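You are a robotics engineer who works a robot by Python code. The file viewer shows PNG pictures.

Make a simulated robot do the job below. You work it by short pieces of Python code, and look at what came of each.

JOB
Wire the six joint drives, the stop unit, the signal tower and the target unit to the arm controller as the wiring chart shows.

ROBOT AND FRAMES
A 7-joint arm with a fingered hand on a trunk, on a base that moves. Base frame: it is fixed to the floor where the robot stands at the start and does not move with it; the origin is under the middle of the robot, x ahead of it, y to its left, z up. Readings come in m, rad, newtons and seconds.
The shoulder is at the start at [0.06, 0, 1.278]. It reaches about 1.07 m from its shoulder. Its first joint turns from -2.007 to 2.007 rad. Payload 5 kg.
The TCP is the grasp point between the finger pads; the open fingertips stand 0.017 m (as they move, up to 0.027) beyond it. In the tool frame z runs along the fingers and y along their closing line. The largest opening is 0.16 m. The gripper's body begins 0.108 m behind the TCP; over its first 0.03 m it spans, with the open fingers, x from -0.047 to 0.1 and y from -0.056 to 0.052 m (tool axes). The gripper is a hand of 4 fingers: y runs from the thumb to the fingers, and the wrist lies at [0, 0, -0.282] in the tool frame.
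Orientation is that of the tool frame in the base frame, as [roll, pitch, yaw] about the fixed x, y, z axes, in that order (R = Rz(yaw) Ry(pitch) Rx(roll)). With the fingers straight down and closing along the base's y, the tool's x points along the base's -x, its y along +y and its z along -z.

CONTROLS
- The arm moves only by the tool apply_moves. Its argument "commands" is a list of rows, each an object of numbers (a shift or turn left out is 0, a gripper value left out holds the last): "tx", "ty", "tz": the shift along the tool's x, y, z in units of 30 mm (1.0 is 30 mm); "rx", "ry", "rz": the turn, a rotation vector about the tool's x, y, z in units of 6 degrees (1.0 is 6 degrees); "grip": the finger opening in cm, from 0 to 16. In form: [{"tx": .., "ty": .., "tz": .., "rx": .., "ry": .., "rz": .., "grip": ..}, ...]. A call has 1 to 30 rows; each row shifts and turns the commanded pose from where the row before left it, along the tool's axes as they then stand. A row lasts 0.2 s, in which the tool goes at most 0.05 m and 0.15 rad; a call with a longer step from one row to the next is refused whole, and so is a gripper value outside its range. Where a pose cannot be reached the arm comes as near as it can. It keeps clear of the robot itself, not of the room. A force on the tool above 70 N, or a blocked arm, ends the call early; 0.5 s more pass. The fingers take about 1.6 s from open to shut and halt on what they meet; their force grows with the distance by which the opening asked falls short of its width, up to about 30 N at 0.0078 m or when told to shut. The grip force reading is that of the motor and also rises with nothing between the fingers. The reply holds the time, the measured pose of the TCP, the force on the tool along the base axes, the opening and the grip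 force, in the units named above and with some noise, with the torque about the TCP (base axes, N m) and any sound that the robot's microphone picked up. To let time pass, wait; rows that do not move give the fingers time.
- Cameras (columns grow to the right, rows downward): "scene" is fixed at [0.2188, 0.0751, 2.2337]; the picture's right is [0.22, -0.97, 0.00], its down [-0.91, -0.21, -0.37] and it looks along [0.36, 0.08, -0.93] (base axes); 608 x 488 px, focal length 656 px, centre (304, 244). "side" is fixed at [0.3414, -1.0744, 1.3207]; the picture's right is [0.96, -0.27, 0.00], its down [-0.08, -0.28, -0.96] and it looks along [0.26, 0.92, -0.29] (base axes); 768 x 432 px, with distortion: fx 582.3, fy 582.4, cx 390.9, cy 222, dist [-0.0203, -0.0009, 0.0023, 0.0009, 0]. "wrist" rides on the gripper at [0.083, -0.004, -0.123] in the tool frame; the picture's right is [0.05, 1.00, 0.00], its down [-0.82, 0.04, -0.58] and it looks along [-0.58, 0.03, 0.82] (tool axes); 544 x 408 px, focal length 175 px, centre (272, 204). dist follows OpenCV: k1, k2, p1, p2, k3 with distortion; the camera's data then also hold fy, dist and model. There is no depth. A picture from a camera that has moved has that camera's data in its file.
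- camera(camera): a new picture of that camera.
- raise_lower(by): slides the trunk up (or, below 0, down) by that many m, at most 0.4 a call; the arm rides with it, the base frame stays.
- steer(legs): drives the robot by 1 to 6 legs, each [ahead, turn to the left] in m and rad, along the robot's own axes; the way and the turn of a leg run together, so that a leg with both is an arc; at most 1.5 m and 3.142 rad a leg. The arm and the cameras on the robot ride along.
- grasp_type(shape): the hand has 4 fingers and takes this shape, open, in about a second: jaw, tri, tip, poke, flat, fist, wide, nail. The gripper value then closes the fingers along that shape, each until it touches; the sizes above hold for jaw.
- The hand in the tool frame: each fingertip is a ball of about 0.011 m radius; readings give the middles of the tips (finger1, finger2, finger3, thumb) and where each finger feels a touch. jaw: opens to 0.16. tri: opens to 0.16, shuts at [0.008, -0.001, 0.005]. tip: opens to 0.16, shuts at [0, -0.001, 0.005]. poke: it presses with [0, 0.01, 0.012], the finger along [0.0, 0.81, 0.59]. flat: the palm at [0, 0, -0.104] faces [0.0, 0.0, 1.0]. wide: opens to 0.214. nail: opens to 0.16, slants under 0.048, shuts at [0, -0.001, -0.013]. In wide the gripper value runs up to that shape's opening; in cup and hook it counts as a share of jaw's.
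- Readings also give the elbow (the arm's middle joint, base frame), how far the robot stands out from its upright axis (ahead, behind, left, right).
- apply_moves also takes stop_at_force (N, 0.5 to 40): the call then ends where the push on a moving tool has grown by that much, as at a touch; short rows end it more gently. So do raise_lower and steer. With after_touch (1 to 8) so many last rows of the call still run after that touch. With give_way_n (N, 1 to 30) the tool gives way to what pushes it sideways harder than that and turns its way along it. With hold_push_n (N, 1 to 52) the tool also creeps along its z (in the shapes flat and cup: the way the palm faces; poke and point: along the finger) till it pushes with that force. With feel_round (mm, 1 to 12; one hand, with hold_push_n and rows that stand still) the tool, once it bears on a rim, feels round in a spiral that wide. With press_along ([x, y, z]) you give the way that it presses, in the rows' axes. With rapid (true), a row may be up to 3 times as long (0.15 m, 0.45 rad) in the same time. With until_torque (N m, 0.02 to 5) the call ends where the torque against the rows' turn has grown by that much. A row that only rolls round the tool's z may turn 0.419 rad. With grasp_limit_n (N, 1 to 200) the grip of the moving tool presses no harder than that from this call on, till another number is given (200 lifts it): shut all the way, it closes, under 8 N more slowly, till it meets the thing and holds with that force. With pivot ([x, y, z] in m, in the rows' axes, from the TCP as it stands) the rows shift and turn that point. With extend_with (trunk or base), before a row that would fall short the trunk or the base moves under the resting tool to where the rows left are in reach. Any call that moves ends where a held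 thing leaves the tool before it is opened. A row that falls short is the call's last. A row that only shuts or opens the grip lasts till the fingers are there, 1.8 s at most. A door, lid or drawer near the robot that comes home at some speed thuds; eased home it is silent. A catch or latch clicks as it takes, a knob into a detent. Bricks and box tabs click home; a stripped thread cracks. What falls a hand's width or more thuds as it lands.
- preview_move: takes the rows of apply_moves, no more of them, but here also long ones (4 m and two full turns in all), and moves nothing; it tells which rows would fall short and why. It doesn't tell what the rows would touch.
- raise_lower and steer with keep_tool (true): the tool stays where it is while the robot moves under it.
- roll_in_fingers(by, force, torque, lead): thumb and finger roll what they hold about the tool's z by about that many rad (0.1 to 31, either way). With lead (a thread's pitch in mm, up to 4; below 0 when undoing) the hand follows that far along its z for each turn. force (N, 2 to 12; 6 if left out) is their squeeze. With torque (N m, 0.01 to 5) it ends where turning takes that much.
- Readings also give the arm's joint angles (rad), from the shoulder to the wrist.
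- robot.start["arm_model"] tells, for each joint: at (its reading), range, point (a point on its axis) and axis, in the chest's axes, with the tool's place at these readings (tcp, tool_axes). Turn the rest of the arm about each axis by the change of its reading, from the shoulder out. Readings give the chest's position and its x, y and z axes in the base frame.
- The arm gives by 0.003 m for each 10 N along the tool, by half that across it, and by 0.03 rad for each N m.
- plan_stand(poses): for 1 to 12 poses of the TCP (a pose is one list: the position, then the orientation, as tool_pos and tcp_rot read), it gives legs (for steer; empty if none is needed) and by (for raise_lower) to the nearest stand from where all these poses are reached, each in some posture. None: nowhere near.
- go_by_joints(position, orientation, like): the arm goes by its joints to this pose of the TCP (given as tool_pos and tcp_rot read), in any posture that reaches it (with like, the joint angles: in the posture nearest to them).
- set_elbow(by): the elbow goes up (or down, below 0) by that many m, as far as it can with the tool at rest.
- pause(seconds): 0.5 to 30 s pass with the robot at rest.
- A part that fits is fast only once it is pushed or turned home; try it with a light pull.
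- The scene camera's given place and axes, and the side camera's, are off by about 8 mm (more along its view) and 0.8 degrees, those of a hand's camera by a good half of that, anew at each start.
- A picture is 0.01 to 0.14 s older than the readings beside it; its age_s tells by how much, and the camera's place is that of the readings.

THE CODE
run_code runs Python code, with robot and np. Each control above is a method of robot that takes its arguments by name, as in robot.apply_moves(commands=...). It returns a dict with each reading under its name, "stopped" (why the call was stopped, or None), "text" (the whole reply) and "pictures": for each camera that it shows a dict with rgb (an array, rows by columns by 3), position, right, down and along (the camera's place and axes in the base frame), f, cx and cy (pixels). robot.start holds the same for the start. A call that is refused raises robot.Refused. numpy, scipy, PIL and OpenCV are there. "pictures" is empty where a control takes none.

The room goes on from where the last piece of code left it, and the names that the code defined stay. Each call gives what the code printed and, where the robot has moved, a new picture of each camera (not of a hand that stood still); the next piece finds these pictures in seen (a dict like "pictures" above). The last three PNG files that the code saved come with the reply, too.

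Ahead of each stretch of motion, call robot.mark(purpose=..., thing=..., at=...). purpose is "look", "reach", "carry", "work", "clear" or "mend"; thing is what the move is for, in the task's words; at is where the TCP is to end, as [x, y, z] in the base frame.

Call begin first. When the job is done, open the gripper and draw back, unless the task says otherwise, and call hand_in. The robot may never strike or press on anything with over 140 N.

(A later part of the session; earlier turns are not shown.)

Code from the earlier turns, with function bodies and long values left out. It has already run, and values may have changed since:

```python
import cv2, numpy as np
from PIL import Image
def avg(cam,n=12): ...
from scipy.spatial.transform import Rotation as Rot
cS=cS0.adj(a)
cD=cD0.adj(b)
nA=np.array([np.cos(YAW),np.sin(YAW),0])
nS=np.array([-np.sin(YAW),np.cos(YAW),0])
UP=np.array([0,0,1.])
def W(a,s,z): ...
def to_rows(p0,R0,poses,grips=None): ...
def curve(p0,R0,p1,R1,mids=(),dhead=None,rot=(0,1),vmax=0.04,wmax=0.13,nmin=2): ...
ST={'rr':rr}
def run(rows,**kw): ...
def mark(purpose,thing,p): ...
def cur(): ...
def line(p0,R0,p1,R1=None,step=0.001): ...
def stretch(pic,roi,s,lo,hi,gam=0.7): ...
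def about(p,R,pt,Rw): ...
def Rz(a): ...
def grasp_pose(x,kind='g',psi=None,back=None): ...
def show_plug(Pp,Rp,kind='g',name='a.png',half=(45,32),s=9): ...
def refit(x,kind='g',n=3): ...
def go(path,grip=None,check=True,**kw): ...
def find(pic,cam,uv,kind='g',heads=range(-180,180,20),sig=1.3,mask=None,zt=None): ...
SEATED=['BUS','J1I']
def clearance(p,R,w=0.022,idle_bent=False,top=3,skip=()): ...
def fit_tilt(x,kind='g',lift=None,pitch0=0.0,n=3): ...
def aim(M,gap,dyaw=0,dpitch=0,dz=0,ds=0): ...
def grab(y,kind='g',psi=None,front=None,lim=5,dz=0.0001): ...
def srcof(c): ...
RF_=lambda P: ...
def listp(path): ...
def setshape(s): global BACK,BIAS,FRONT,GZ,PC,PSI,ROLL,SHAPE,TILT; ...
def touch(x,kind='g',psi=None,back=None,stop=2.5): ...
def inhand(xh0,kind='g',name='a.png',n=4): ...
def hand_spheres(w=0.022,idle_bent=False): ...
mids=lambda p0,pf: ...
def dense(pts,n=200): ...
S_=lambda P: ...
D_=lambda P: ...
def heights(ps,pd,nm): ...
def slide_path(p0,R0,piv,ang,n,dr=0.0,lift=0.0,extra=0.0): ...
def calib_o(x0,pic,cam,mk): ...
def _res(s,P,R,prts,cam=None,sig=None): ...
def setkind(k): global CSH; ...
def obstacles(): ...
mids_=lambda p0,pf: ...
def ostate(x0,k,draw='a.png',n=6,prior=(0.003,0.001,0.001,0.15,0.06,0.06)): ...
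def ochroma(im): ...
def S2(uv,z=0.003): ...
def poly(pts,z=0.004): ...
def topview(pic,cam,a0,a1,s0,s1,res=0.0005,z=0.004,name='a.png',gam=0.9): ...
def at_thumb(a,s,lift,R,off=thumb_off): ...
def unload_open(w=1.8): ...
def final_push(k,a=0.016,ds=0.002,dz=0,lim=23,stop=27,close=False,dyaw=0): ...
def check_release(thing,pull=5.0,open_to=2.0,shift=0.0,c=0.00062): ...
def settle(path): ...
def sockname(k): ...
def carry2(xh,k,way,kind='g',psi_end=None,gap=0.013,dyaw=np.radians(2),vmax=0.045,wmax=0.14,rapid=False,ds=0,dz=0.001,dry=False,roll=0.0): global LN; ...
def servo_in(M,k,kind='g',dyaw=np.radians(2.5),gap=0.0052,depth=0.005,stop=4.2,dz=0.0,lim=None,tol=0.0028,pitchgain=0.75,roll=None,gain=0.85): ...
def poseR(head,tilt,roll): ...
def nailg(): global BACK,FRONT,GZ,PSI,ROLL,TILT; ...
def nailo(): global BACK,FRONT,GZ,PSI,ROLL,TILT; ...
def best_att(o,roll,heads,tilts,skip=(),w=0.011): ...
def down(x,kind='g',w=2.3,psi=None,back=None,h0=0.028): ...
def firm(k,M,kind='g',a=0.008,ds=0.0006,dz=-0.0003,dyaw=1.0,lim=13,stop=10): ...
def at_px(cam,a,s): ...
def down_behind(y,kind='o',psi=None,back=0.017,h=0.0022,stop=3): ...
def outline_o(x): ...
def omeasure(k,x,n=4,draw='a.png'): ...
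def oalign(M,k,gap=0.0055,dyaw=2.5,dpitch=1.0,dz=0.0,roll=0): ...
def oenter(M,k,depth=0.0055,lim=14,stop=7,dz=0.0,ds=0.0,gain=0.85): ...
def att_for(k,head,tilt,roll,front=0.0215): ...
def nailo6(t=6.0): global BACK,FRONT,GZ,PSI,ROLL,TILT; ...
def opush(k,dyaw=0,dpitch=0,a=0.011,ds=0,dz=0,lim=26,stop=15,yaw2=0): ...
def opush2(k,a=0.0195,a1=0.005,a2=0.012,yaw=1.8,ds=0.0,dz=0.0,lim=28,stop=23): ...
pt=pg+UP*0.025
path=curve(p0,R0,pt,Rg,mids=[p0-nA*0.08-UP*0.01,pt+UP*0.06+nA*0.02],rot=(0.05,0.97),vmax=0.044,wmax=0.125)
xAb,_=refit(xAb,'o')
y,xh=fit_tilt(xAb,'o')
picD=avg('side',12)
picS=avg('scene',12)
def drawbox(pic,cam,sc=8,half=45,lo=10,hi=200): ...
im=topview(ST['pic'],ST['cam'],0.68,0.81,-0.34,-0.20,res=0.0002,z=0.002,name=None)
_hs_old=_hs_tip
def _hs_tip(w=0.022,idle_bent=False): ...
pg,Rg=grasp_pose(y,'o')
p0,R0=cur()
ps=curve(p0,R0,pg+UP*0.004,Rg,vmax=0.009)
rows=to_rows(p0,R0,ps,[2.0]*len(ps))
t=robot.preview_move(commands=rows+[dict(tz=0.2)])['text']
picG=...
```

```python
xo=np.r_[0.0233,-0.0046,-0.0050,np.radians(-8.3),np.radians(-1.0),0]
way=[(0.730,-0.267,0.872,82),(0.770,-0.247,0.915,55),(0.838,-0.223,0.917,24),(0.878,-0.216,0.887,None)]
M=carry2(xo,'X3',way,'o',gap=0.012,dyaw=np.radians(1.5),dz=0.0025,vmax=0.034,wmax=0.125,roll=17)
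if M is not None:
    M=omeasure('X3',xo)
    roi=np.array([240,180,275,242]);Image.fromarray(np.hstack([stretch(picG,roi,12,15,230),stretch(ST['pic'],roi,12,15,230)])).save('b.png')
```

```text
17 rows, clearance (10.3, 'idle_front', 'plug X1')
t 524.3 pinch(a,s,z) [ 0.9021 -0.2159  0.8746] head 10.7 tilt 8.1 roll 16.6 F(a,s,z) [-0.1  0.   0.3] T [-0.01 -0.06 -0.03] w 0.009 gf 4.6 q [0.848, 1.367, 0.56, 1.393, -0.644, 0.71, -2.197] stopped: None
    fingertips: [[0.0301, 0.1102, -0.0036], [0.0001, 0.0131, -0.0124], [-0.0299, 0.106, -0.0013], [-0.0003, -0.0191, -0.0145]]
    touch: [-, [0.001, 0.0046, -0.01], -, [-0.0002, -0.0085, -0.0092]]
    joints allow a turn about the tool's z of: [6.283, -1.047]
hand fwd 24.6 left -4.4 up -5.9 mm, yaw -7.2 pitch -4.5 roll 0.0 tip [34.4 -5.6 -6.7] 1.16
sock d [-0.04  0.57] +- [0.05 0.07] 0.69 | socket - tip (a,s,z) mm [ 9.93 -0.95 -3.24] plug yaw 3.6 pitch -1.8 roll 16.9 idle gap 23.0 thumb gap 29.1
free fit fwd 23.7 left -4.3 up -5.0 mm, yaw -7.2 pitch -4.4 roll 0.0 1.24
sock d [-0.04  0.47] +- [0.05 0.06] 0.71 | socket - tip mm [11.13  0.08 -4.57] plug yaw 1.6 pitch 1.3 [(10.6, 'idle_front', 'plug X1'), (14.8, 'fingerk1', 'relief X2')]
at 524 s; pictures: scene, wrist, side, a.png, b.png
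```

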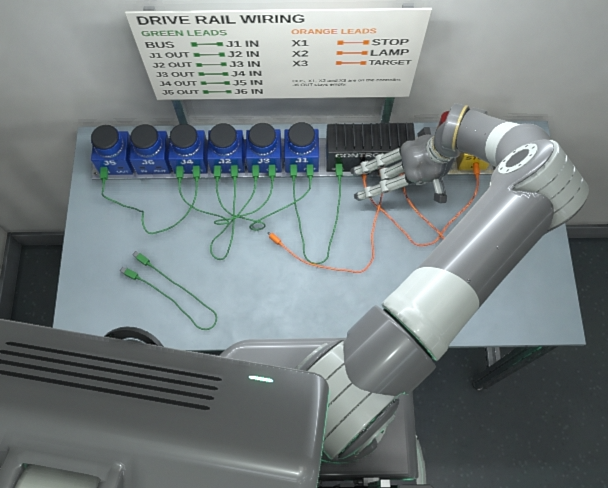

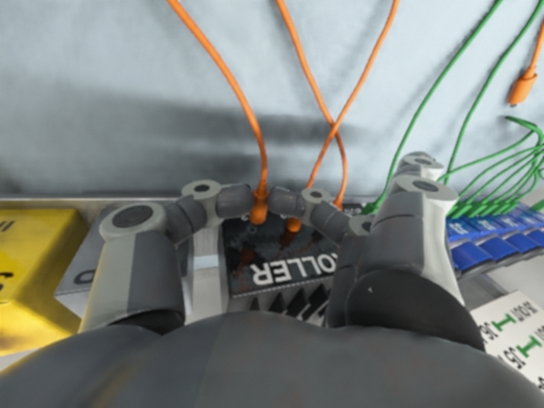

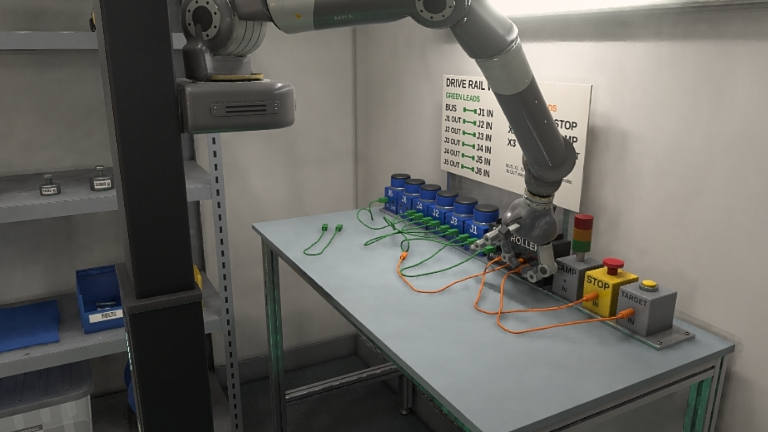

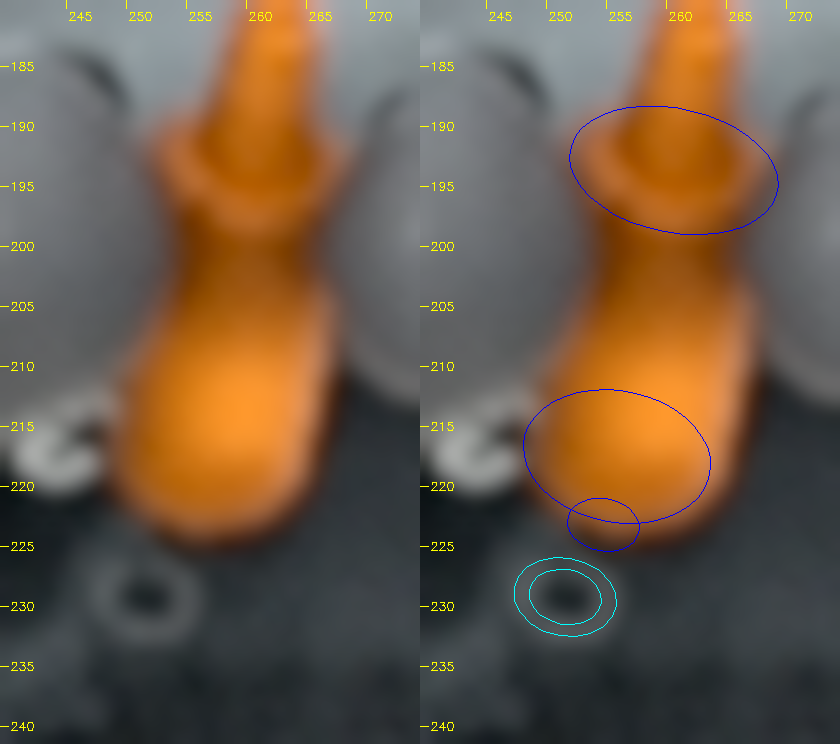

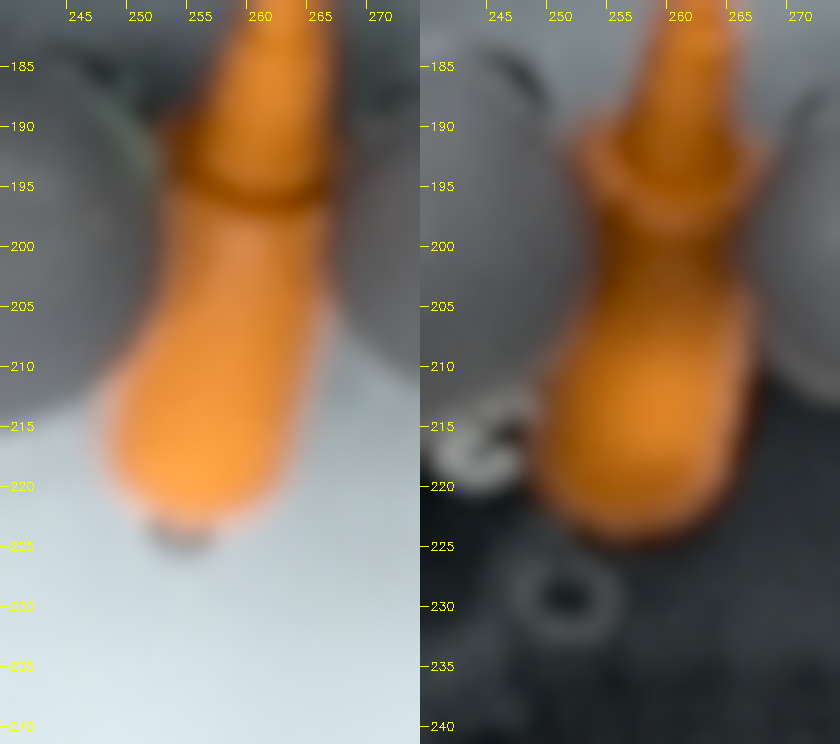

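```python
xo=np.r_[0.0241,-0.0043,-0.0055,np.radians(-7.4),np.radians(-1.0),0]
M=omeasure('X3',xo,draw=None)
p1,R1=aim(M,-0.009,dyaw=np.radians(3),dpitch=np.radians(1.2));p1,R1=about(p1,R1,M['so'],Rot.from_rotvec(nA*np.radians(17)).as_matrix());print(clearance(p1,R1,w=0.006,idle_bent=True,top=6))
M2=oalign(M,'X3',gap=0.0065,dyaw=1.5,dpitch=1.2,roll=17)
```

```text
free fit fwd 24.2 left -4.4 up -5.4 mm, yaw -7.2 pitch -3.9 roll 0.0 1.21
sock d [-0.03  0.54] +- [0.05 0.06] 0.71 | socket - tip mm [10.39 -0.62 -4.22] plug yaw 2.4 pitch 1.5 [(10.6, 'idle_front', 'plug X1'), (14.8, 'fingerk1', 'relief X2')]
[(1.2, 'idle_front', 'controller'), (1.2, 'idle_front', 'plug X1'), (1.2, 'thumbk2', 'LAMP'), (5.8, 'fingerk1', 'plug X2'), (5.9, 'idle_front', 'relief X1'), (11.0, 'finger', 'relief X2')]
t 525.2 pinch(a,s,z) [ 0.9058 -0.2152  0.8693] head 9.5 tilt 8.0 roll 16.6 F(a,s,z) [ 0.6 -0.4  0. ] T [-0.    0.03  0.05] w 0.009 gf 5.5 q [0.84, 1.379, 0.557, 1.381, -0.637, 0.702, -2.178] stopped: None
    fingertips: [[0.0301, 0.1102, -0.0036], [0.0001, 0.0131, -0.0124], [-0.0299, 0.106, -0.0013], [-0.0003, -0.0191, -0.0145]]
    touch: [-, [0.0006, 0.0044, -0.0099], -, [-0.0005, -0.0088, -0.0099]]
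    joints allow a turn about the tool's z of: [6.283, -1.047]
free fit fwd 21.1 left -4.1 up -3.1 mm, yaw -6.7 pitch -10.9 roll -0.0 2.11
sock d [-0.31  0.44] +- [0.06 0.08] 0.93 | socket - tip mm [ 7.6  -0.72  0.44] plug yaw 1.2 pitch 1.5 [(5.6, 'idle_front', 'plug X1'), (9.8, 'fingerk1', 'relief X2')]
at 525 s; pictures: scene, wrist, side, a.png
```

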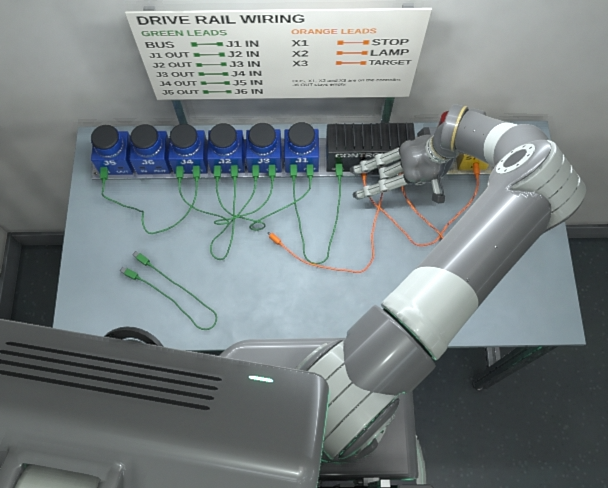

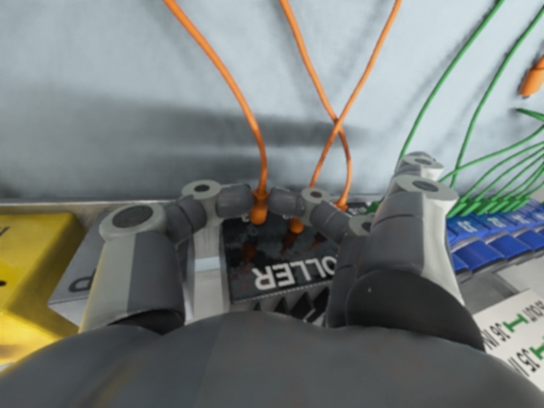

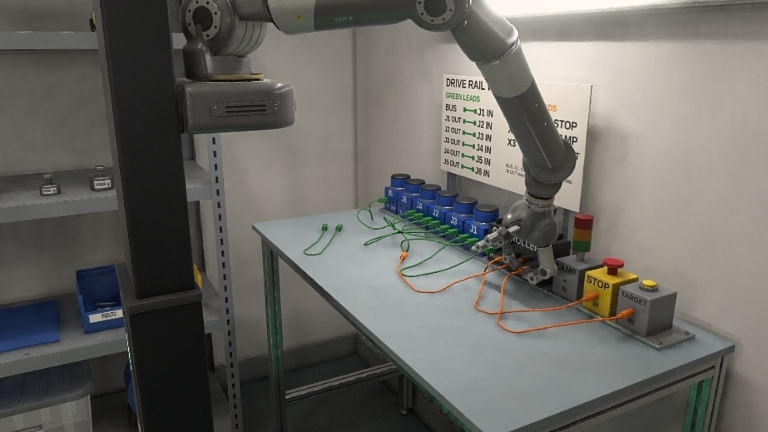

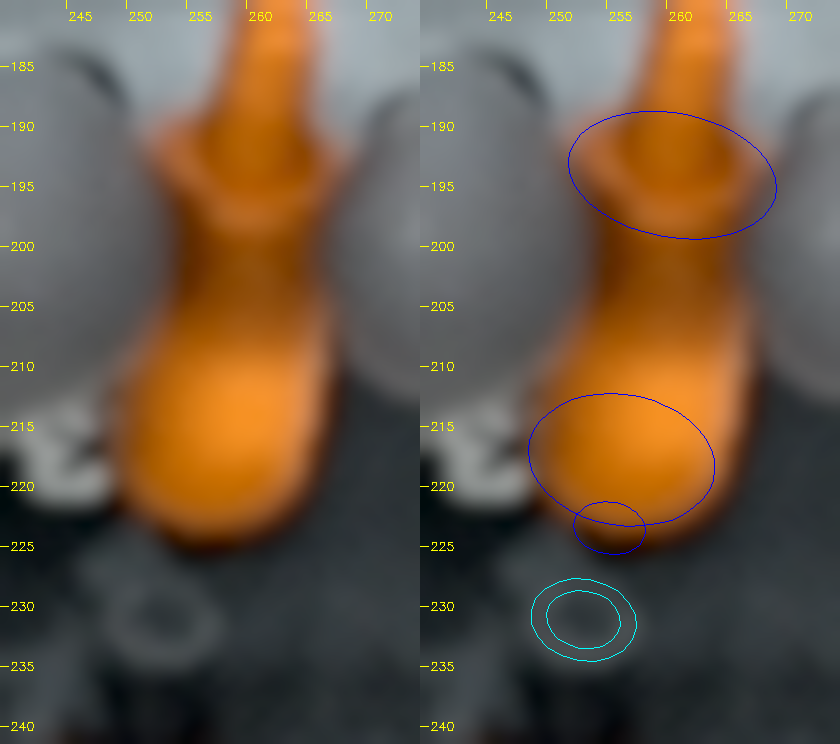

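```python
def oenter2(M,k,depth=0.0055,lim=14,stop=7,dz=0.0,ds=0.0,gain=0.85,droll=0.0):
    p0,R0=cur();g=M['off'][0];tip=p0+(M['tip']-ST['p']);p1,R1=about(p0,R0,tip,Rot.from_rotvec(nA*np.radians(droll)).as_matrix())
    p1=p1+nS*(M['off'][1]*gain+ds)+UP*(M['off'][2]*gain+dz)+nA*max(0,g-0.0035)
    rr=run(to_rows(p0,R0,line(p0,R0,p1,R1,step=0.003)+line(p1,R1,p1+nA*(min(g,0.0035)+depth),step=0.0015)),stop_at_force=stop,grasp_limit_n=lim)
    return ostate(M['x'],k,draw='b.png',n=3,prior=(0.003,0.001,0.0004,0.15,0.02,0.06))
x3=oenter2(M2,'X3',ds=-0.0002,droll=2.5,depth=0.0052)
```

```text
t 527.1 pinch(a,s,z) [ 0.9176 -0.2174  0.8695] head 9.6 tilt 8.6 roll 19.2 F(a,s,z) [-4.9 -1.1 -0.1] T [ 0.02 -0.01 -0.01] w 0.0068 gf 14.2 q [0.853, 1.421, 0.592, 1.302, -0.628, 0.782, -2.251] stopped: None
    fingertips: [[0.0297, 0.1051, 0.0006], [0.0, 0.0119, -0.0127], [-0.0301, 0.1024, 0.0023], [-0.0008, -0.0173, -0.0139]]
    touch: [-, [0.0008, 0.0047, -0.0109], -, [-0.0016, -0.0072, -0.0107]]
    joints allow a turn about the tool's z of: [6.283, -0.873]
fwd 23.9 left -3.8 up -7.4 mm, yaw -6.2 pitch -5.6 roll 0.0 err 1.76 | tip depth 3.7 ds 0.2 dz -3.2 world yaw 3.8 pitch -2.5 [(4.4, 'idle_front', 'controller'), (6.2, 'fingerk1', 'plug X2'), (7.7, 'thumbk2', 'LAMP')]
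at 527 s; pictures: scene, wrist, side, b.png
```

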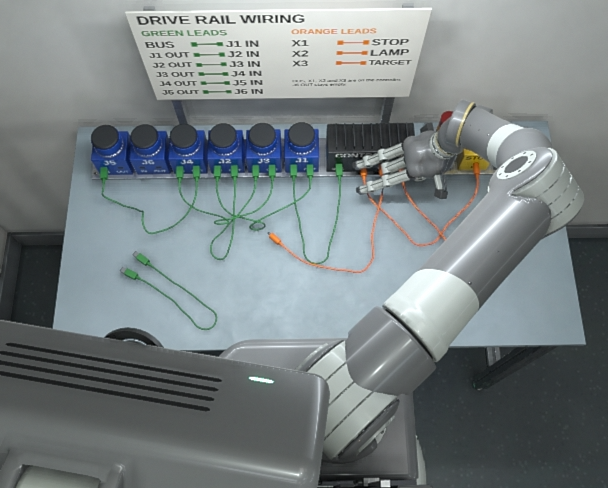

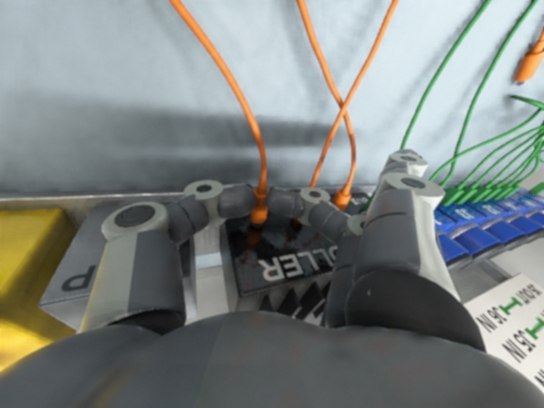

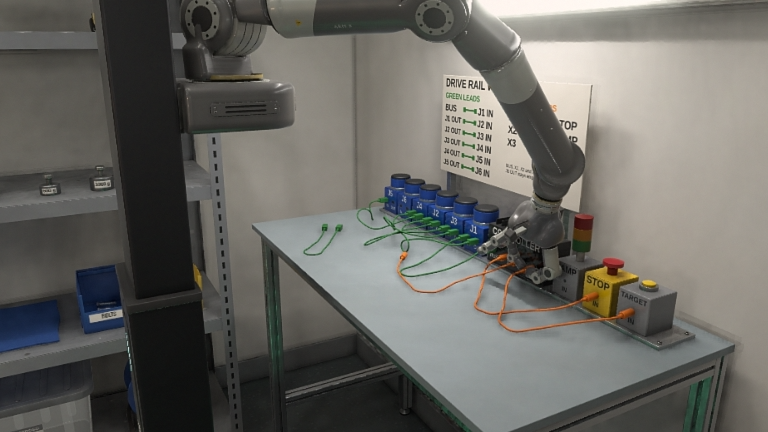

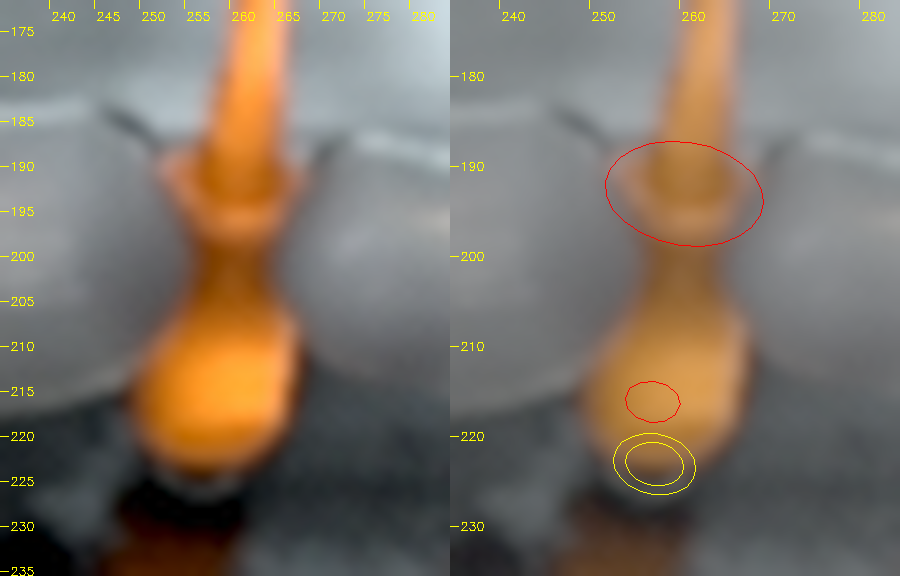

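```python
rr=opush2('X3',a=0.019,yaw=1.5,ds=0.0005,dz=0.0006,stop=23)
x4=ostate(xo,'X3',draw='b.png',n=3,prior=(0.003,0.001,0.0004,0.15,0.02,0.06))
```

```text
t 530.0 pinch(a,s,z) [ 0.9227 -0.2174  0.8704] head 11.0 tilt 9.0 roll 19.3 F(a,s,z) [-6.6 -3.4  0.7] T [ 0.1  -0.07 -0.06] w 0.0053 gf 28.2 q [0.845, 1.435, 0.6, 1.269, -0.635, 0.812, -2.29] stopped: stopped in row 12: the force on the tool changed by as much as was asked; the commanded pose now lies on the row's line, as far along as the tool got
    fingertips: [[0.0297, 0.1051, 0.0006], [0.0, 0.0119, -0.0127], [-0.0304, 0.1026, 0.001], [0.0004, -0.0157, -0.0136]]
    touch: [-, [0.0006, 0.0051, -0.01], [-0.0411, 0.0775, -0.0327], [-0.0013, -0.0079, -0.0115]]
    joints allow a turn about the tool's z of: [6.283, -0.873]
    heard: snap
    stopped in row 12: the force on the tool changed by as much as was asked; the commanded pose now lies on the row's line, as far along as the tool got
heard snap
fwd 25.5 left -3.8 up -8.7 mm, yaw -6.3 pitch -8.8 roll 0.0 err 1.87 | tip depth 11.3 ds 2.2 dz -3.3 world yaw 6.3 pitch -5.2 [(-0.3, 'thumbk2', 'LAMP'), (0.5, 'idle_front', 'controller'), (7.2, 'fingerk1', 'plug X2')]
at 530 s; pictures: scene, wrist, side, b.png
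```

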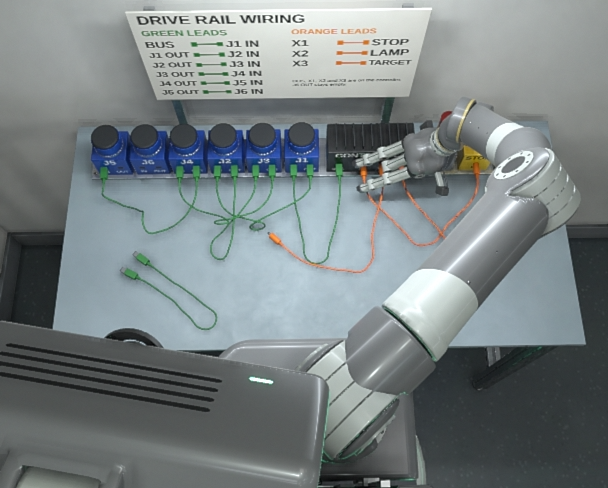

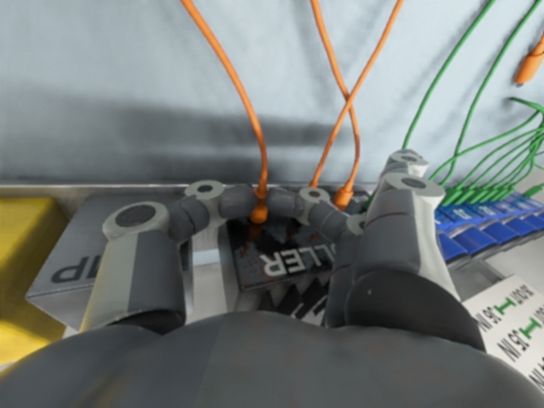

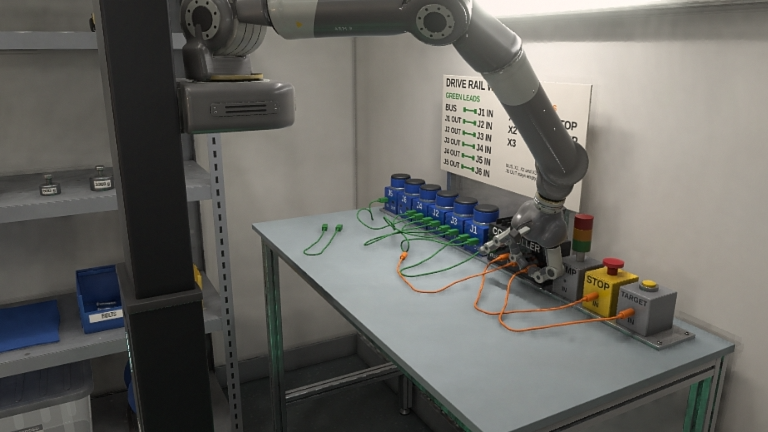

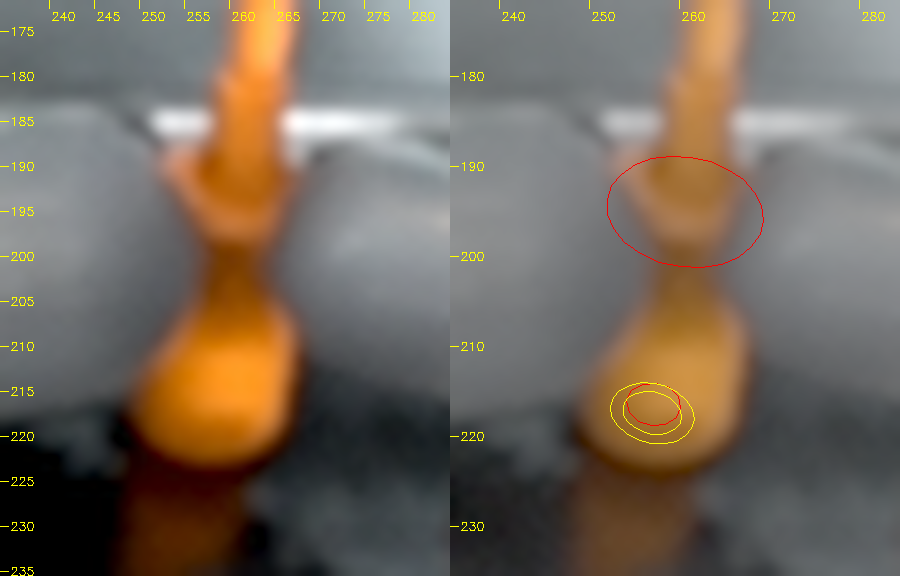

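```python
ok=check_release('orange lead in X3',pull=5.0,open_to=2.1,shift=0.0)
if ok: SEATED.append('X3')
for roll in (12,15,18,21):
    for tilt in (4,6,8):
        print(roll,tilt,clearance(*att_for('LAMP',11,tilt,roll,front=0.0238),w=0.006,idle_bent=True,top=6))
picS=avg('scene',12);xC1=find(picS,cS,(274,238),'o',heads=(45,))
picD=avg('side',12);c=cD.proj(W(0.99,-0.306,0.96));roi=np.array([int(c[0])-40,int(c[1])-40,int(c[0])+40,int(c[1])+45]);b=stretch(picD,roi,10,10,200).copy()
for z in(0.905,0.95,1.01):
    an=np.linspace(0,2*np.pi,40);P=np.array([W(0.99+0.018*np.cos(t),-0.306+0.018*np.sin(t),z) for t in an]);cv2.polylines(b,[np.round((cD.proj(P)-roi[:2]+0.5)*10).astype(np.int32)],True,(0,255,255),1)
Image.fromarray(b).save('a.png')
```

```text
t 530.8 pinch(a,s,z) [ 0.9227 -0.2178  0.8706] head 11.2 tilt 9.0 roll 19.2 F(a,s,z) [ 7.1 -0.7 -1.4] T [ 0.01  0.08 -0.06] w 0.0042 gf 27.8 q [0.848, 1.428, 0.599, 1.279, -0.635, 0.806, -2.286] stopped: None
    fingertips: [[0.0297, 0.1051, 0.0006], [-0.0007, 0.012, -0.011], [-0.03, 0.1029, 0.0016], [0.0009, -0.0171, -0.0139]]
    touch: [-, [0.0006, 0.005, -0.0101], -, [-0.0006, -0.008, -0.0093]]
    joints allow a turn about the tool's z of: [6.283, -0.873]
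pull 7.1 N, moved 0.5 mm
t 532.4 pinch(a,s,z) [ 0.9205 -0.2169  0.871 ] head 11.2 tilt 8.9 roll 19.4 F(a,s,z) [ 0.3 -0.2 -0.3] T [-0.01  0.    0.  ] w 0.021 gf 0.1 q [0.848, 1.428, 0.599, 1.283, -0.635, 0.806, -2.286] stopped: None
    fingertips: [[0.0305, 0.1227, -0.013], [0.0001, 0.0213, -0.0118], [-0.03, 0.1233, -0.0135], [0.0001, -0.0236, -0.0136]]
    joints allow a turn about the tool's z of: [6.283, -0.873]
12 4 [(-7.0, 'idle_front', 'plug X3'), (-5.6, 'box', 'tower'), (-2.1, 'thumbk2', 'STOP'), (-1.6, 'idle_front', 'relief X3'), (-0.2, 'idle_front', 'controller'), (3.4, 'thumbk1', 'LAMP')]
12 6 [(-6.1, 'idle_front', 'plug X3'), (-2.0, 'box', 'tower'), (-1.0, 'thumbk2', 'STOP'), (-0.8, 'idle_front', 'relief X3'), (0.2, 'idle_front', 'controller'), (3.4, 'thumbk1', 'LAMP')]
12 8 [(-5.0, 'idle_front', 'plug X3'), (-0.3, 'idle_front', 'controller'), (0.1, 'idle_front', 'relief X3'), (0.1, 'thumbk2', 'STOP'), (0.6, 'box', 'tower'), (3.4, 'thumbk1', 'LAMP')]
15 4 [(-5.6, 'box', 'tower'), (-2.2, 'idle_front', 'plug X3'), (-2.1, 'thumbk2', 'STOP'), (-0.0, 'idle_front', 'controller'), (2.5, 'idle_front', 'relief X3'), (3.3, 'thumbk1', 'LAMP')]
15 6 [(-2.0, 'box', 'tower'), (-1.1, 'idle_front', 'plug X3'), (-1.0, 'thumbk2', 'STOP'), (0.2, 'idle_front', 'controller'), (3.3, 'thumbk1', 'LAMP'), (3.5, 'idle_front', 'relief X3')]
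15 8 [(-0.3, 'idle_front', 'controller'), (-0.0, 'idle_front', 'plug X3'), (0.1, 'thumbk2', 'STOP'), (1.7, 'box', 'tower'), (3.3, 'thumbk1', 'LAMP'), (4.5, 'idle_front', 'relief X3')]
18 4 [(-4.0, 'box', 'tower'), (-2.1, 'thumbk2', 'STOP'), (0.1, 'idle_front', 'controller'), (2.9, 'idle_front', 'plug X3'), (3.1, 'thumbk2', 'plug STOP'), (3.2, 'thumbk1', 'LAMP')]
18 6 [(-1.9, 'box', 'tower'), (-1.0, 'thumbk2', 'STOP'), (0.2, 'idle_front', 'controller'), (2.6, 'thumbk2', 'plug STOP'), (3.2, 'thumbk1', 'LAMP'), (3.9, 'idle_front', 'plug X3')]
18 8 [(-0.3, 'idle_front', 'controller'), (0.1, 'thumbk2', 'STOP'), (1.9, 'box', 'tower'), (2.3, 'thumbk2', 'plug STOP'), (3.2, 'thumbk1', 'LAMP'), (5.0, 'idle_front', 'plug X3')]
21 4 [(-2.1, 'thumbk2', 'STOP'), (-0.2, 'thumbk2', 'plug STOP'), (0.4, 'idle_front', 'controller'), (1.7, 'box', 'tower'), (3.0, 'thumbk1', 'LAMP'), (5.2, 'thumbk2', 'relief STOP')]
21 6 [(-1.0, 'thumbk2', 'STOP'), (-0.3, 'thumbk2', 'plug STOP'), (0.2, 'idle_front', 'controller'), (3.0, 'thumbk1', 'LAMP'), (3.1, 'box', 'tower'), (4.9, 'thumbk2', 'relief STOP')]
21 8 [(-0.3, 'idle_front', 'controller'), (0.1, 'thumbk2', 'STOP'), (0.2, 'thumbk2', 'plug STOP'), (3.0, 'thumbk1', 'LAMP'), (4.6, 'thumbk2', 'relief STOP'), (5.7, 'box', 'tower')]
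found [0.7802 0.0782] head 45.9 err 0.50
at 532 s; pictures: scene, wrist, side, a.png
```

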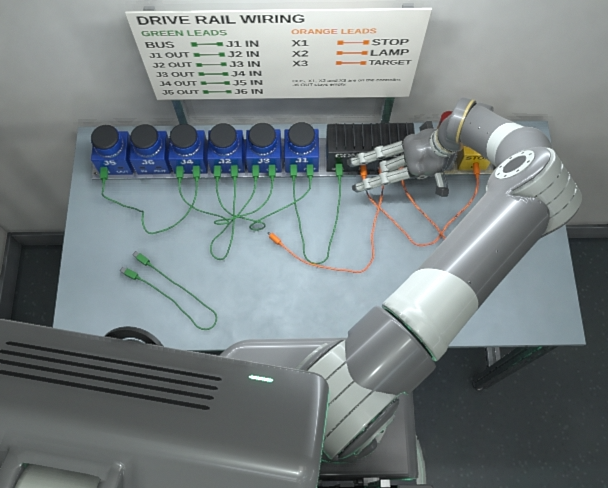

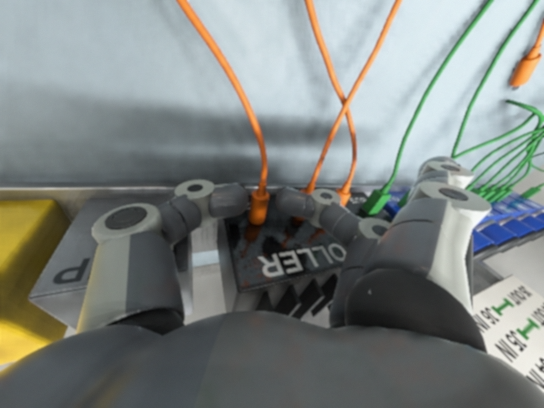

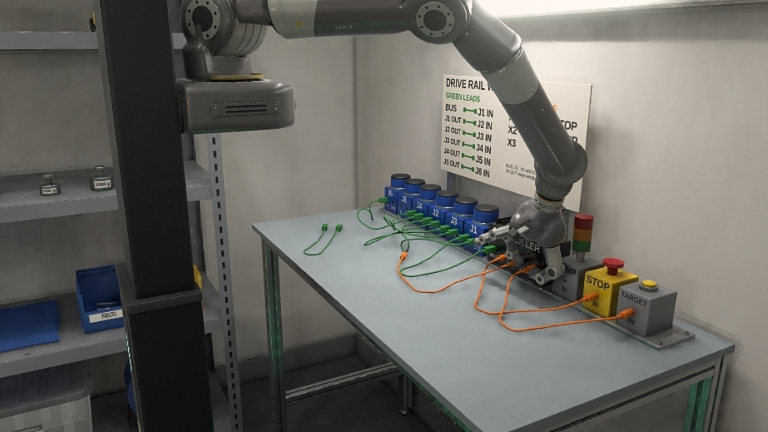

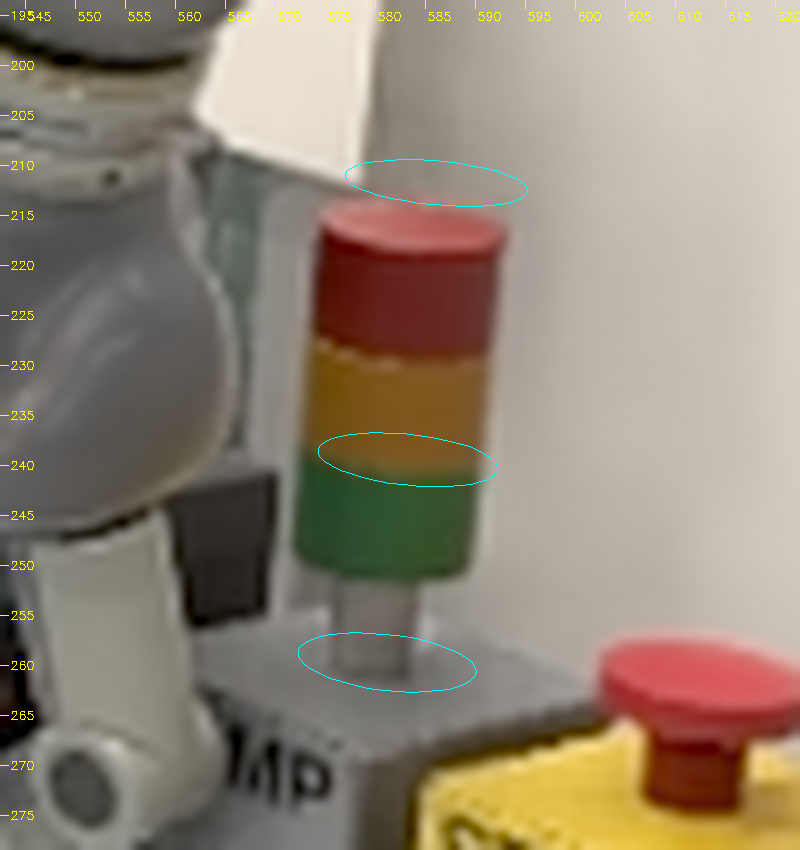

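```python
def tower_clear(p,R,w=0.006):
    H=hand_spheres(w,True);C=np.array([h[1] for h in H])@R.T+p;C=np.column_stack([C@nA,C@nS,C[:,2]]);rad=np.array([h[2] for h in H]);out=[]
    for nm,a,s,r,z0,z1 in (('tower',0.987,-0.306,0.0188,0.90,1.003),('button',0.987,-0.390,0.021,0.92,0.938)):
        dr=np.hypot(C[:,0]-a,C[:,1]-s)-r;dz=np.maximum(z0-C[:,2],C[:,2]-z1);d=np.hypot(np.maximum(dr,0),np.maximum(dz,0))+np.minimum(np.maximum(dr,dz),0)-rad;i=d.argmin();out.append((round(float(d[i])*1000,1),H[i][0],nm))
    return out
for roll in (17,18,19):
    for tilt in (5,6.5,8): print(roll,tilt,tower_clear(*att_for('LAMP',11,tilt,roll,front=0.0238)))
nailo6(3.8);PSI=np.radians(13)
pg,Rg=grasp_pose(xC1,'o');p0,R0=cur();pt=pg+UP*0.028
path=curve(p0,R0,pt,Rg,mids=[p0+UP*0.07-nA*0.045-nS*0.012,p0+UP*0.08-nA*0.15+nS*0.04,pt+UP*0.085-nA*0.02-nS*0.03],rot=(0.2,0.95),vmax=0.044)
listp(path);print([clearance(*q,w=0.022,top=1) for q in path[:5]]);t=robot.preview_move(commands=to_rows(p0,R0,path))['text'];print(t)
if t.startswith('every'):
    mark('reach','orange lead from X2, for LAMP',pg)
    rr=go(path,grip=2.2)
    xC1,_=refit(xC1,'o');y,xh=fit_tilt(xC1,'o');show_plug(*ST['plug'],'o','a.png',half=(60,32),s=7)
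```

```text
17 5 [(-0.6, 'box', 'tower'), (26.2, 'thumb', 'button')]
17 6.5 [(1.9, 'box', 'tower'), (27.7, 'thumb', 'button')]
17 8 [(4.5, 'box', 'tower'), (29.3, 'thumb', 'button')]
18 5 [(0.8, 'box', 'tower'), (26.2, 'thumb', 'button')]
18 6.5 [(3.3, 'box', 'tower'), (27.7, 'thumb', 'button')]
18 8 [(5.9, 'box', 'tower'), (29.2, 'thumb', 'button')]
19 5 [(2.4, 'box', 'tower'), (26.2, 'thumb', 'button')]
19 6.5 [(4.8, 'box', 'tower'), (27.7, 'thumb', 'button')]
19 8 [(7.3, 'box', 'tower'), (29.3, 'thumb', 'button')]
[[ 0.909 -0.219  0.886 11.04 ]
 [ 0.883 -0.214  0.908 11.04 ]
 [ 0.854 -0.195  0.925 15.914]
 [ 0.827 -0.165  0.934 22.662]
 [ 0.805 -0.127  0.937 29.135]
 [ 0.788 -0.086  0.935 35.153]
 [ 0.776 -0.043  0.928 41.003]
 [ 0.769 -0.001  0.916 46.987]
 [ 0.768  0.039  0.897 53.502]
 [ 0.77   0.063  0.875 58.924]
 [ 0.774  0.071  0.86  58.924]]
[[(8.7, 'thumb', 'plug X3')], [(31.3, 'thumb', 'relief X3')], [(52.9, 'thumbk1', 'relief X3')], [(72.5, 'thumbk1', 'relief X3')], [(88.7, 'thumbk1', 'relief X2')]]
every row is in reach
fingertips at the last pose, as now bent (base frame): [[0.61, 0.259, 0.86], [0.715, 0.257, 0.859], [0.627, 0.316, 0.864], [0.757, 0.244, 0.86]]
t 535.1 pinch(a,s,z) [0.7741 0.0716 0.8598] head 58.9 tilt 3.4 roll 1.1 F(a,s,z) [0.5 0.3 0. ] T [ 0.02 -0.    0.02] w 0.0225 gf 0.1 q [-0.023, 1.115, 0.175, 1.957, -1.063, 0.131, -1.504] stopped: None
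    fingertips: [[0.0295, 0.1245, -0.0154], [-0.0004, 0.0219, -0.0125], [-0.0301, 0.1224, -0.0132], [-0.0001, -0.0241, -0.0137]]
    joints allow a turn about the tool's z of: [6.283, -1.745]
plug [0.7793 0.0781] head 45.6 err 1.29 front rel pinch [ 22.3  -4.9 -32.8]
plug [0.7793 0.0778 0.8203] head 45.6 pitch -1.1 roll 0.0 | rel. hand yaw -13.3 along 22.6 across 0.2 up -32.8 err 0.81
at 535 s; pictures: scene, wrist, side, a.png
```

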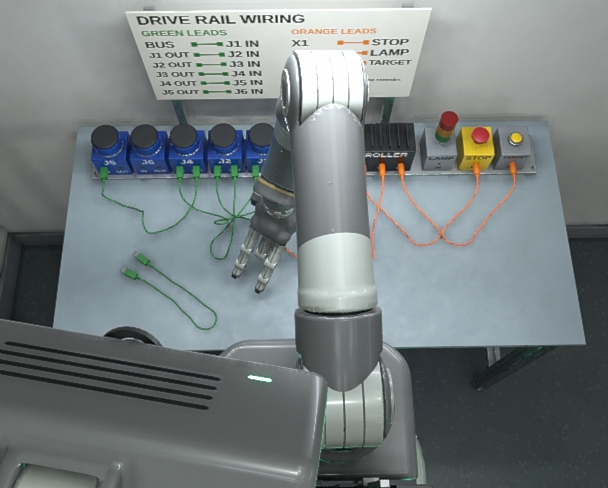

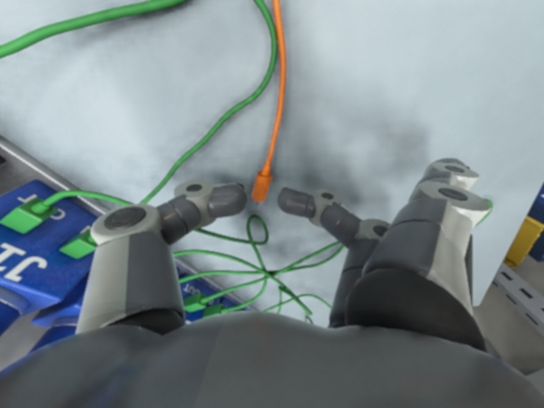

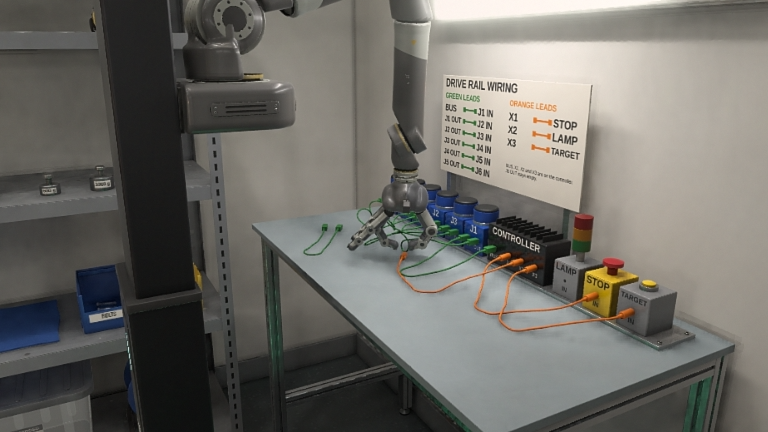

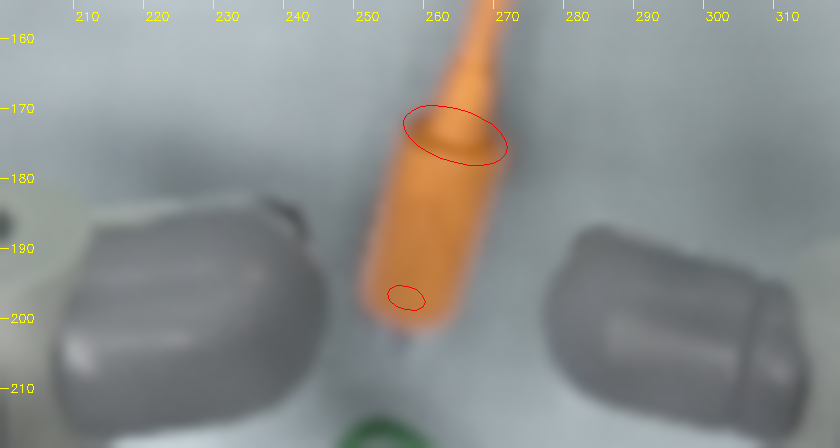

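```python
y[3]=0
pg,Rg=grasp_pose(y,'o');p0,R0=cur();rr=go(curve(p0,R0,pg+UP*0.004,Rg,vmax=0.011))
xh0=grab(y,'o',psi=np.radians(13),front=0.0234,lim=5,dz=-0.0001)
xh=inhand(xh0,'o');picG=ST['pic']
```

```text
t 536.3 pinch(a,s,z) [0.7726 0.0716 0.8356] head 59.0 tilt 4.0 roll 1.2 F(a,s,z) [-0.5  0.1 -0.1] T [-0.02 -0.01  0.01] w 0.0225 gf 0.1 q [-0.079, 1.168, 0.11, 1.927, -1.049, 0.045, -1.45] stopped: None
    fingertips: [[0.0295, 0.1245, -0.0154], [-0.0004, 0.0219, -0.0125], [-0.0301, 0.1224, -0.0132], [-0.0001, -0.0241, -0.0137]]
    joints allow a turn about the tool's z of: [6.283, -1.92]
t 537.9 pinch(a,s,z) [0.7739 0.0706 0.8316] head 58.4 tilt 3.6 roll 0.8 F(a,s,z) [-0.6 -0.6  0.4] T [-0.04 -0.02 -0.01] w 0.0223 gf 0.1 q [-0.096, 1.176, 0.098, 1.918, -1.04, 0.044, -1.438] stopped: stopped in row 6: the force on the tool changed by as much as was asked; the commanded pose now lies on the row's line, as far along as the tool got
    fingertips: [[0.0295, 0.1245, -0.0154], [-0.0004, 0.0219, -0.0125], [-0.0301, 0.1224, -0.0132], [-0.0001, -0.0241, -0.0137]]
    touch: [-, -, -, [0.0044, -0.0203, -0.0023]]
    joints allow a turn about the tool's z of: [6.283, -1.92]
    stopped in row 6: the force on the tool changed by as much as was asked; the commanded pose now lies on the row's line, as far along as the tool got
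plug [0.7794 0.0774 0.8204] head 46.0 pitch -1.0 roll 0.0 | rel. hand yaw -12.4 along 23.2 across 0.5 up -4.5 err 1.07
t 539.5 pinch(a,s,z) [0.7703 0.072  0.8332] head 59.0 tilt 3.7 roll 1.5 F(a,s,z) [-2.8  2.6  3.5] T [0.25 0.43 0.02] w 0.0096 gf 5.5 q [-0.072, 1.176, 0.122, 1.92, -1.056, 0.063, -1.459] stopped: None
    mean force: [-1.45, 0.5, 2.25]
    fingertips: [[0.0299, 0.1173, -0.008], [0.0007, 0.0134, -0.0118], [-0.03, 0.1117, -0.0037], [0.0007, -0.0188, -0.0148]]
    touch: [[0.0307, 0.1174, 0.0014], [0.0008, 0.0063, -0.0104], [-0.03, 0.1115, 0.005], [-0.0007, -0.0081, -0.0107]]
    joints allow a turn about the tool's z of: [6.283, -1.92]
in hand fwd 23.0 left -4.3 up -4.9 mm, yaw -8.8 pitch -1.8 roll -0.0 tip [32.9 -5.9 -5.3] err 0.73
at 539 s; pictures: scene, wrist, side, a.png
```

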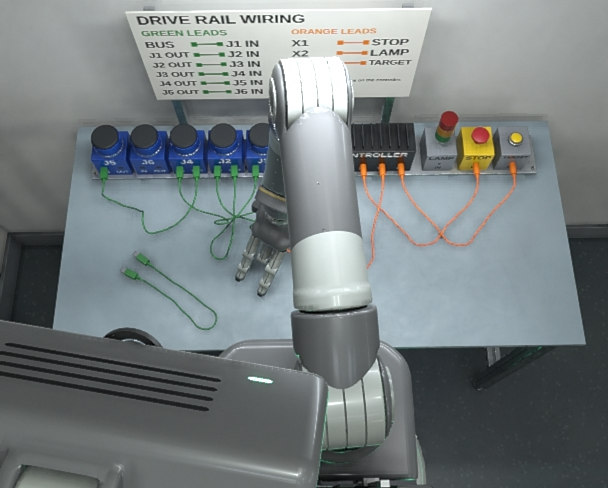

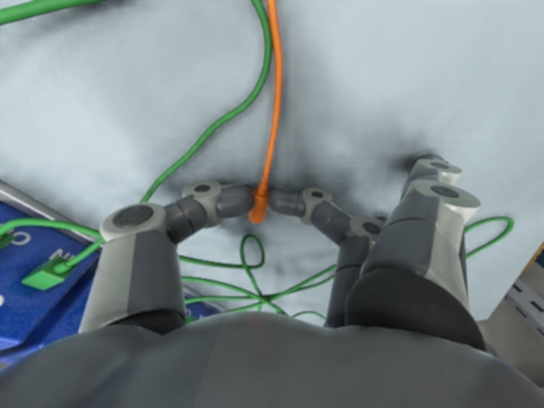

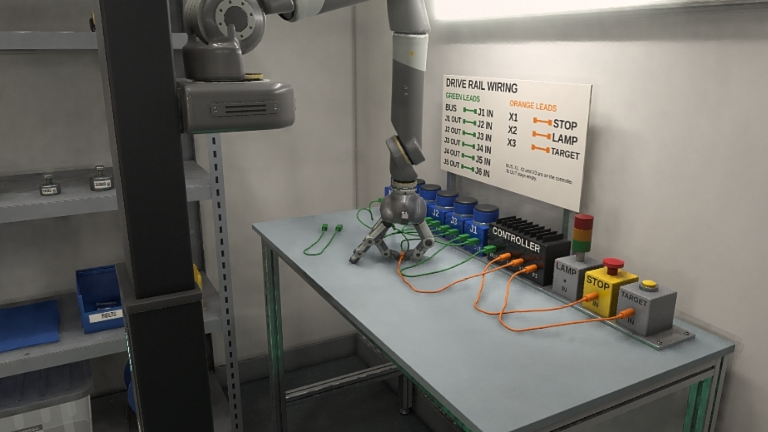

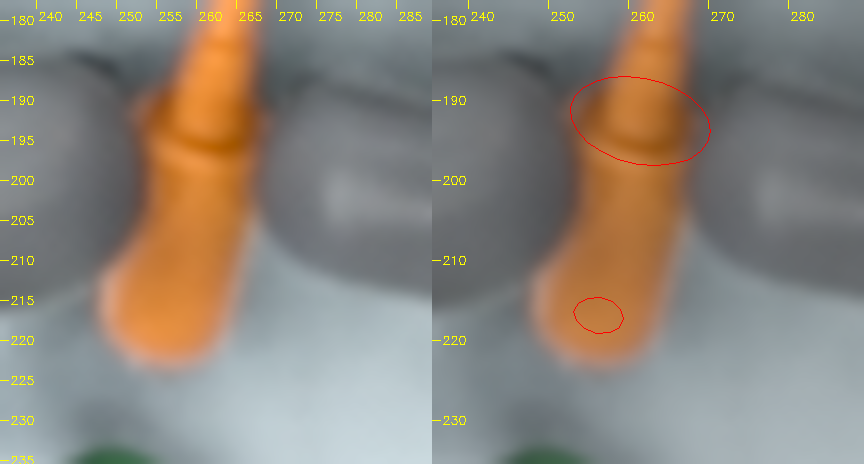

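```python
xo=np.r_[0.0230,-0.0043,-0.0050,np.radians(-8.6),np.radians(-1.0),0]
way=[(0.762,0.060,0.890,57),(0.740,-0.045,0.955,44),(0.752,-0.190,0.962,28),(0.822,-0.288,0.925,14),(0.876,-0.306,0.888,None)]
M=carry2(xo,'LAMP',way,'o',gap=0.012,dyaw=np.radians(1.5),dz=0.001,vmax=0.036,wmax=0.125,roll=18.5)
if M is not None:
    M=omeasure('LAMP',xo)
    roi=np.array([240,180,275,242]);Image.fromarray(np.hstack([stretch(picG,roi,12,15,230),stretch(ST['pic'],roi,12,15,230)])).save('b.png')
```

```text
20 rows, clearance (6.6, 'thumb', 'plug STOP')
t 543.7 pinch(a,s,z) [ 0.904  -0.3093  0.8715] head 10.7 tilt 8.7 roll 17.4 F(a,s,z) [ 0.4 -0.1 -0.3] T [ 0.02  0.01 -0.02] w 0.0088 gf 4.9 q [0.956, 1.475, 0.634, 1.154, -0.737, 0.937, -2.419] stopped: None
    fingertips: [[0.0306, 0.1007, 0.0023], [0.0007, 0.0134, -0.0118], [-0.0298, 0.1073, -0.0009], [0.0007, -0.0188, -0.0148]]
    touch: [-, [0.0017, 0.0061, -0.0092], -, [-0.0006, -0.0078, -0.0105]]
    joints allow a turn about the tool's z of: [6.283, -0.698]
hand fwd 24.0 left -4.4 up -5.0 mm, yaw -8.1 pitch -1.6 roll 0.0 tip [33.9 -5.8 -5.3] 0.84
sock d [0.12 0.07] +- [0.05 0.08] 0.49 | socket - tip (a,s,z) mm [ 9.25  2.68 -2.14] plug yaw 2.1 pitch 0.3 roll 17.8 idle gap 22.1 thumb gap 28.9
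free fit fwd 23.9 left -4.4 up -4.9 mm, yaw -8.2 pitch -1.8 roll 0.0 0.85
sock d [0.1  0.14] +- [0.05 0.07] 0.46 | socket - tip mm [10.29  2.86 -2.13] plug yaw 1.4 pitch 0.8 [(6.3, 'thumb', 'plug STOP'), (8.8, 'idle_front', 'plug X3')]
at 544 s; pictures: scene, wrist, side, a.png, b.png
```

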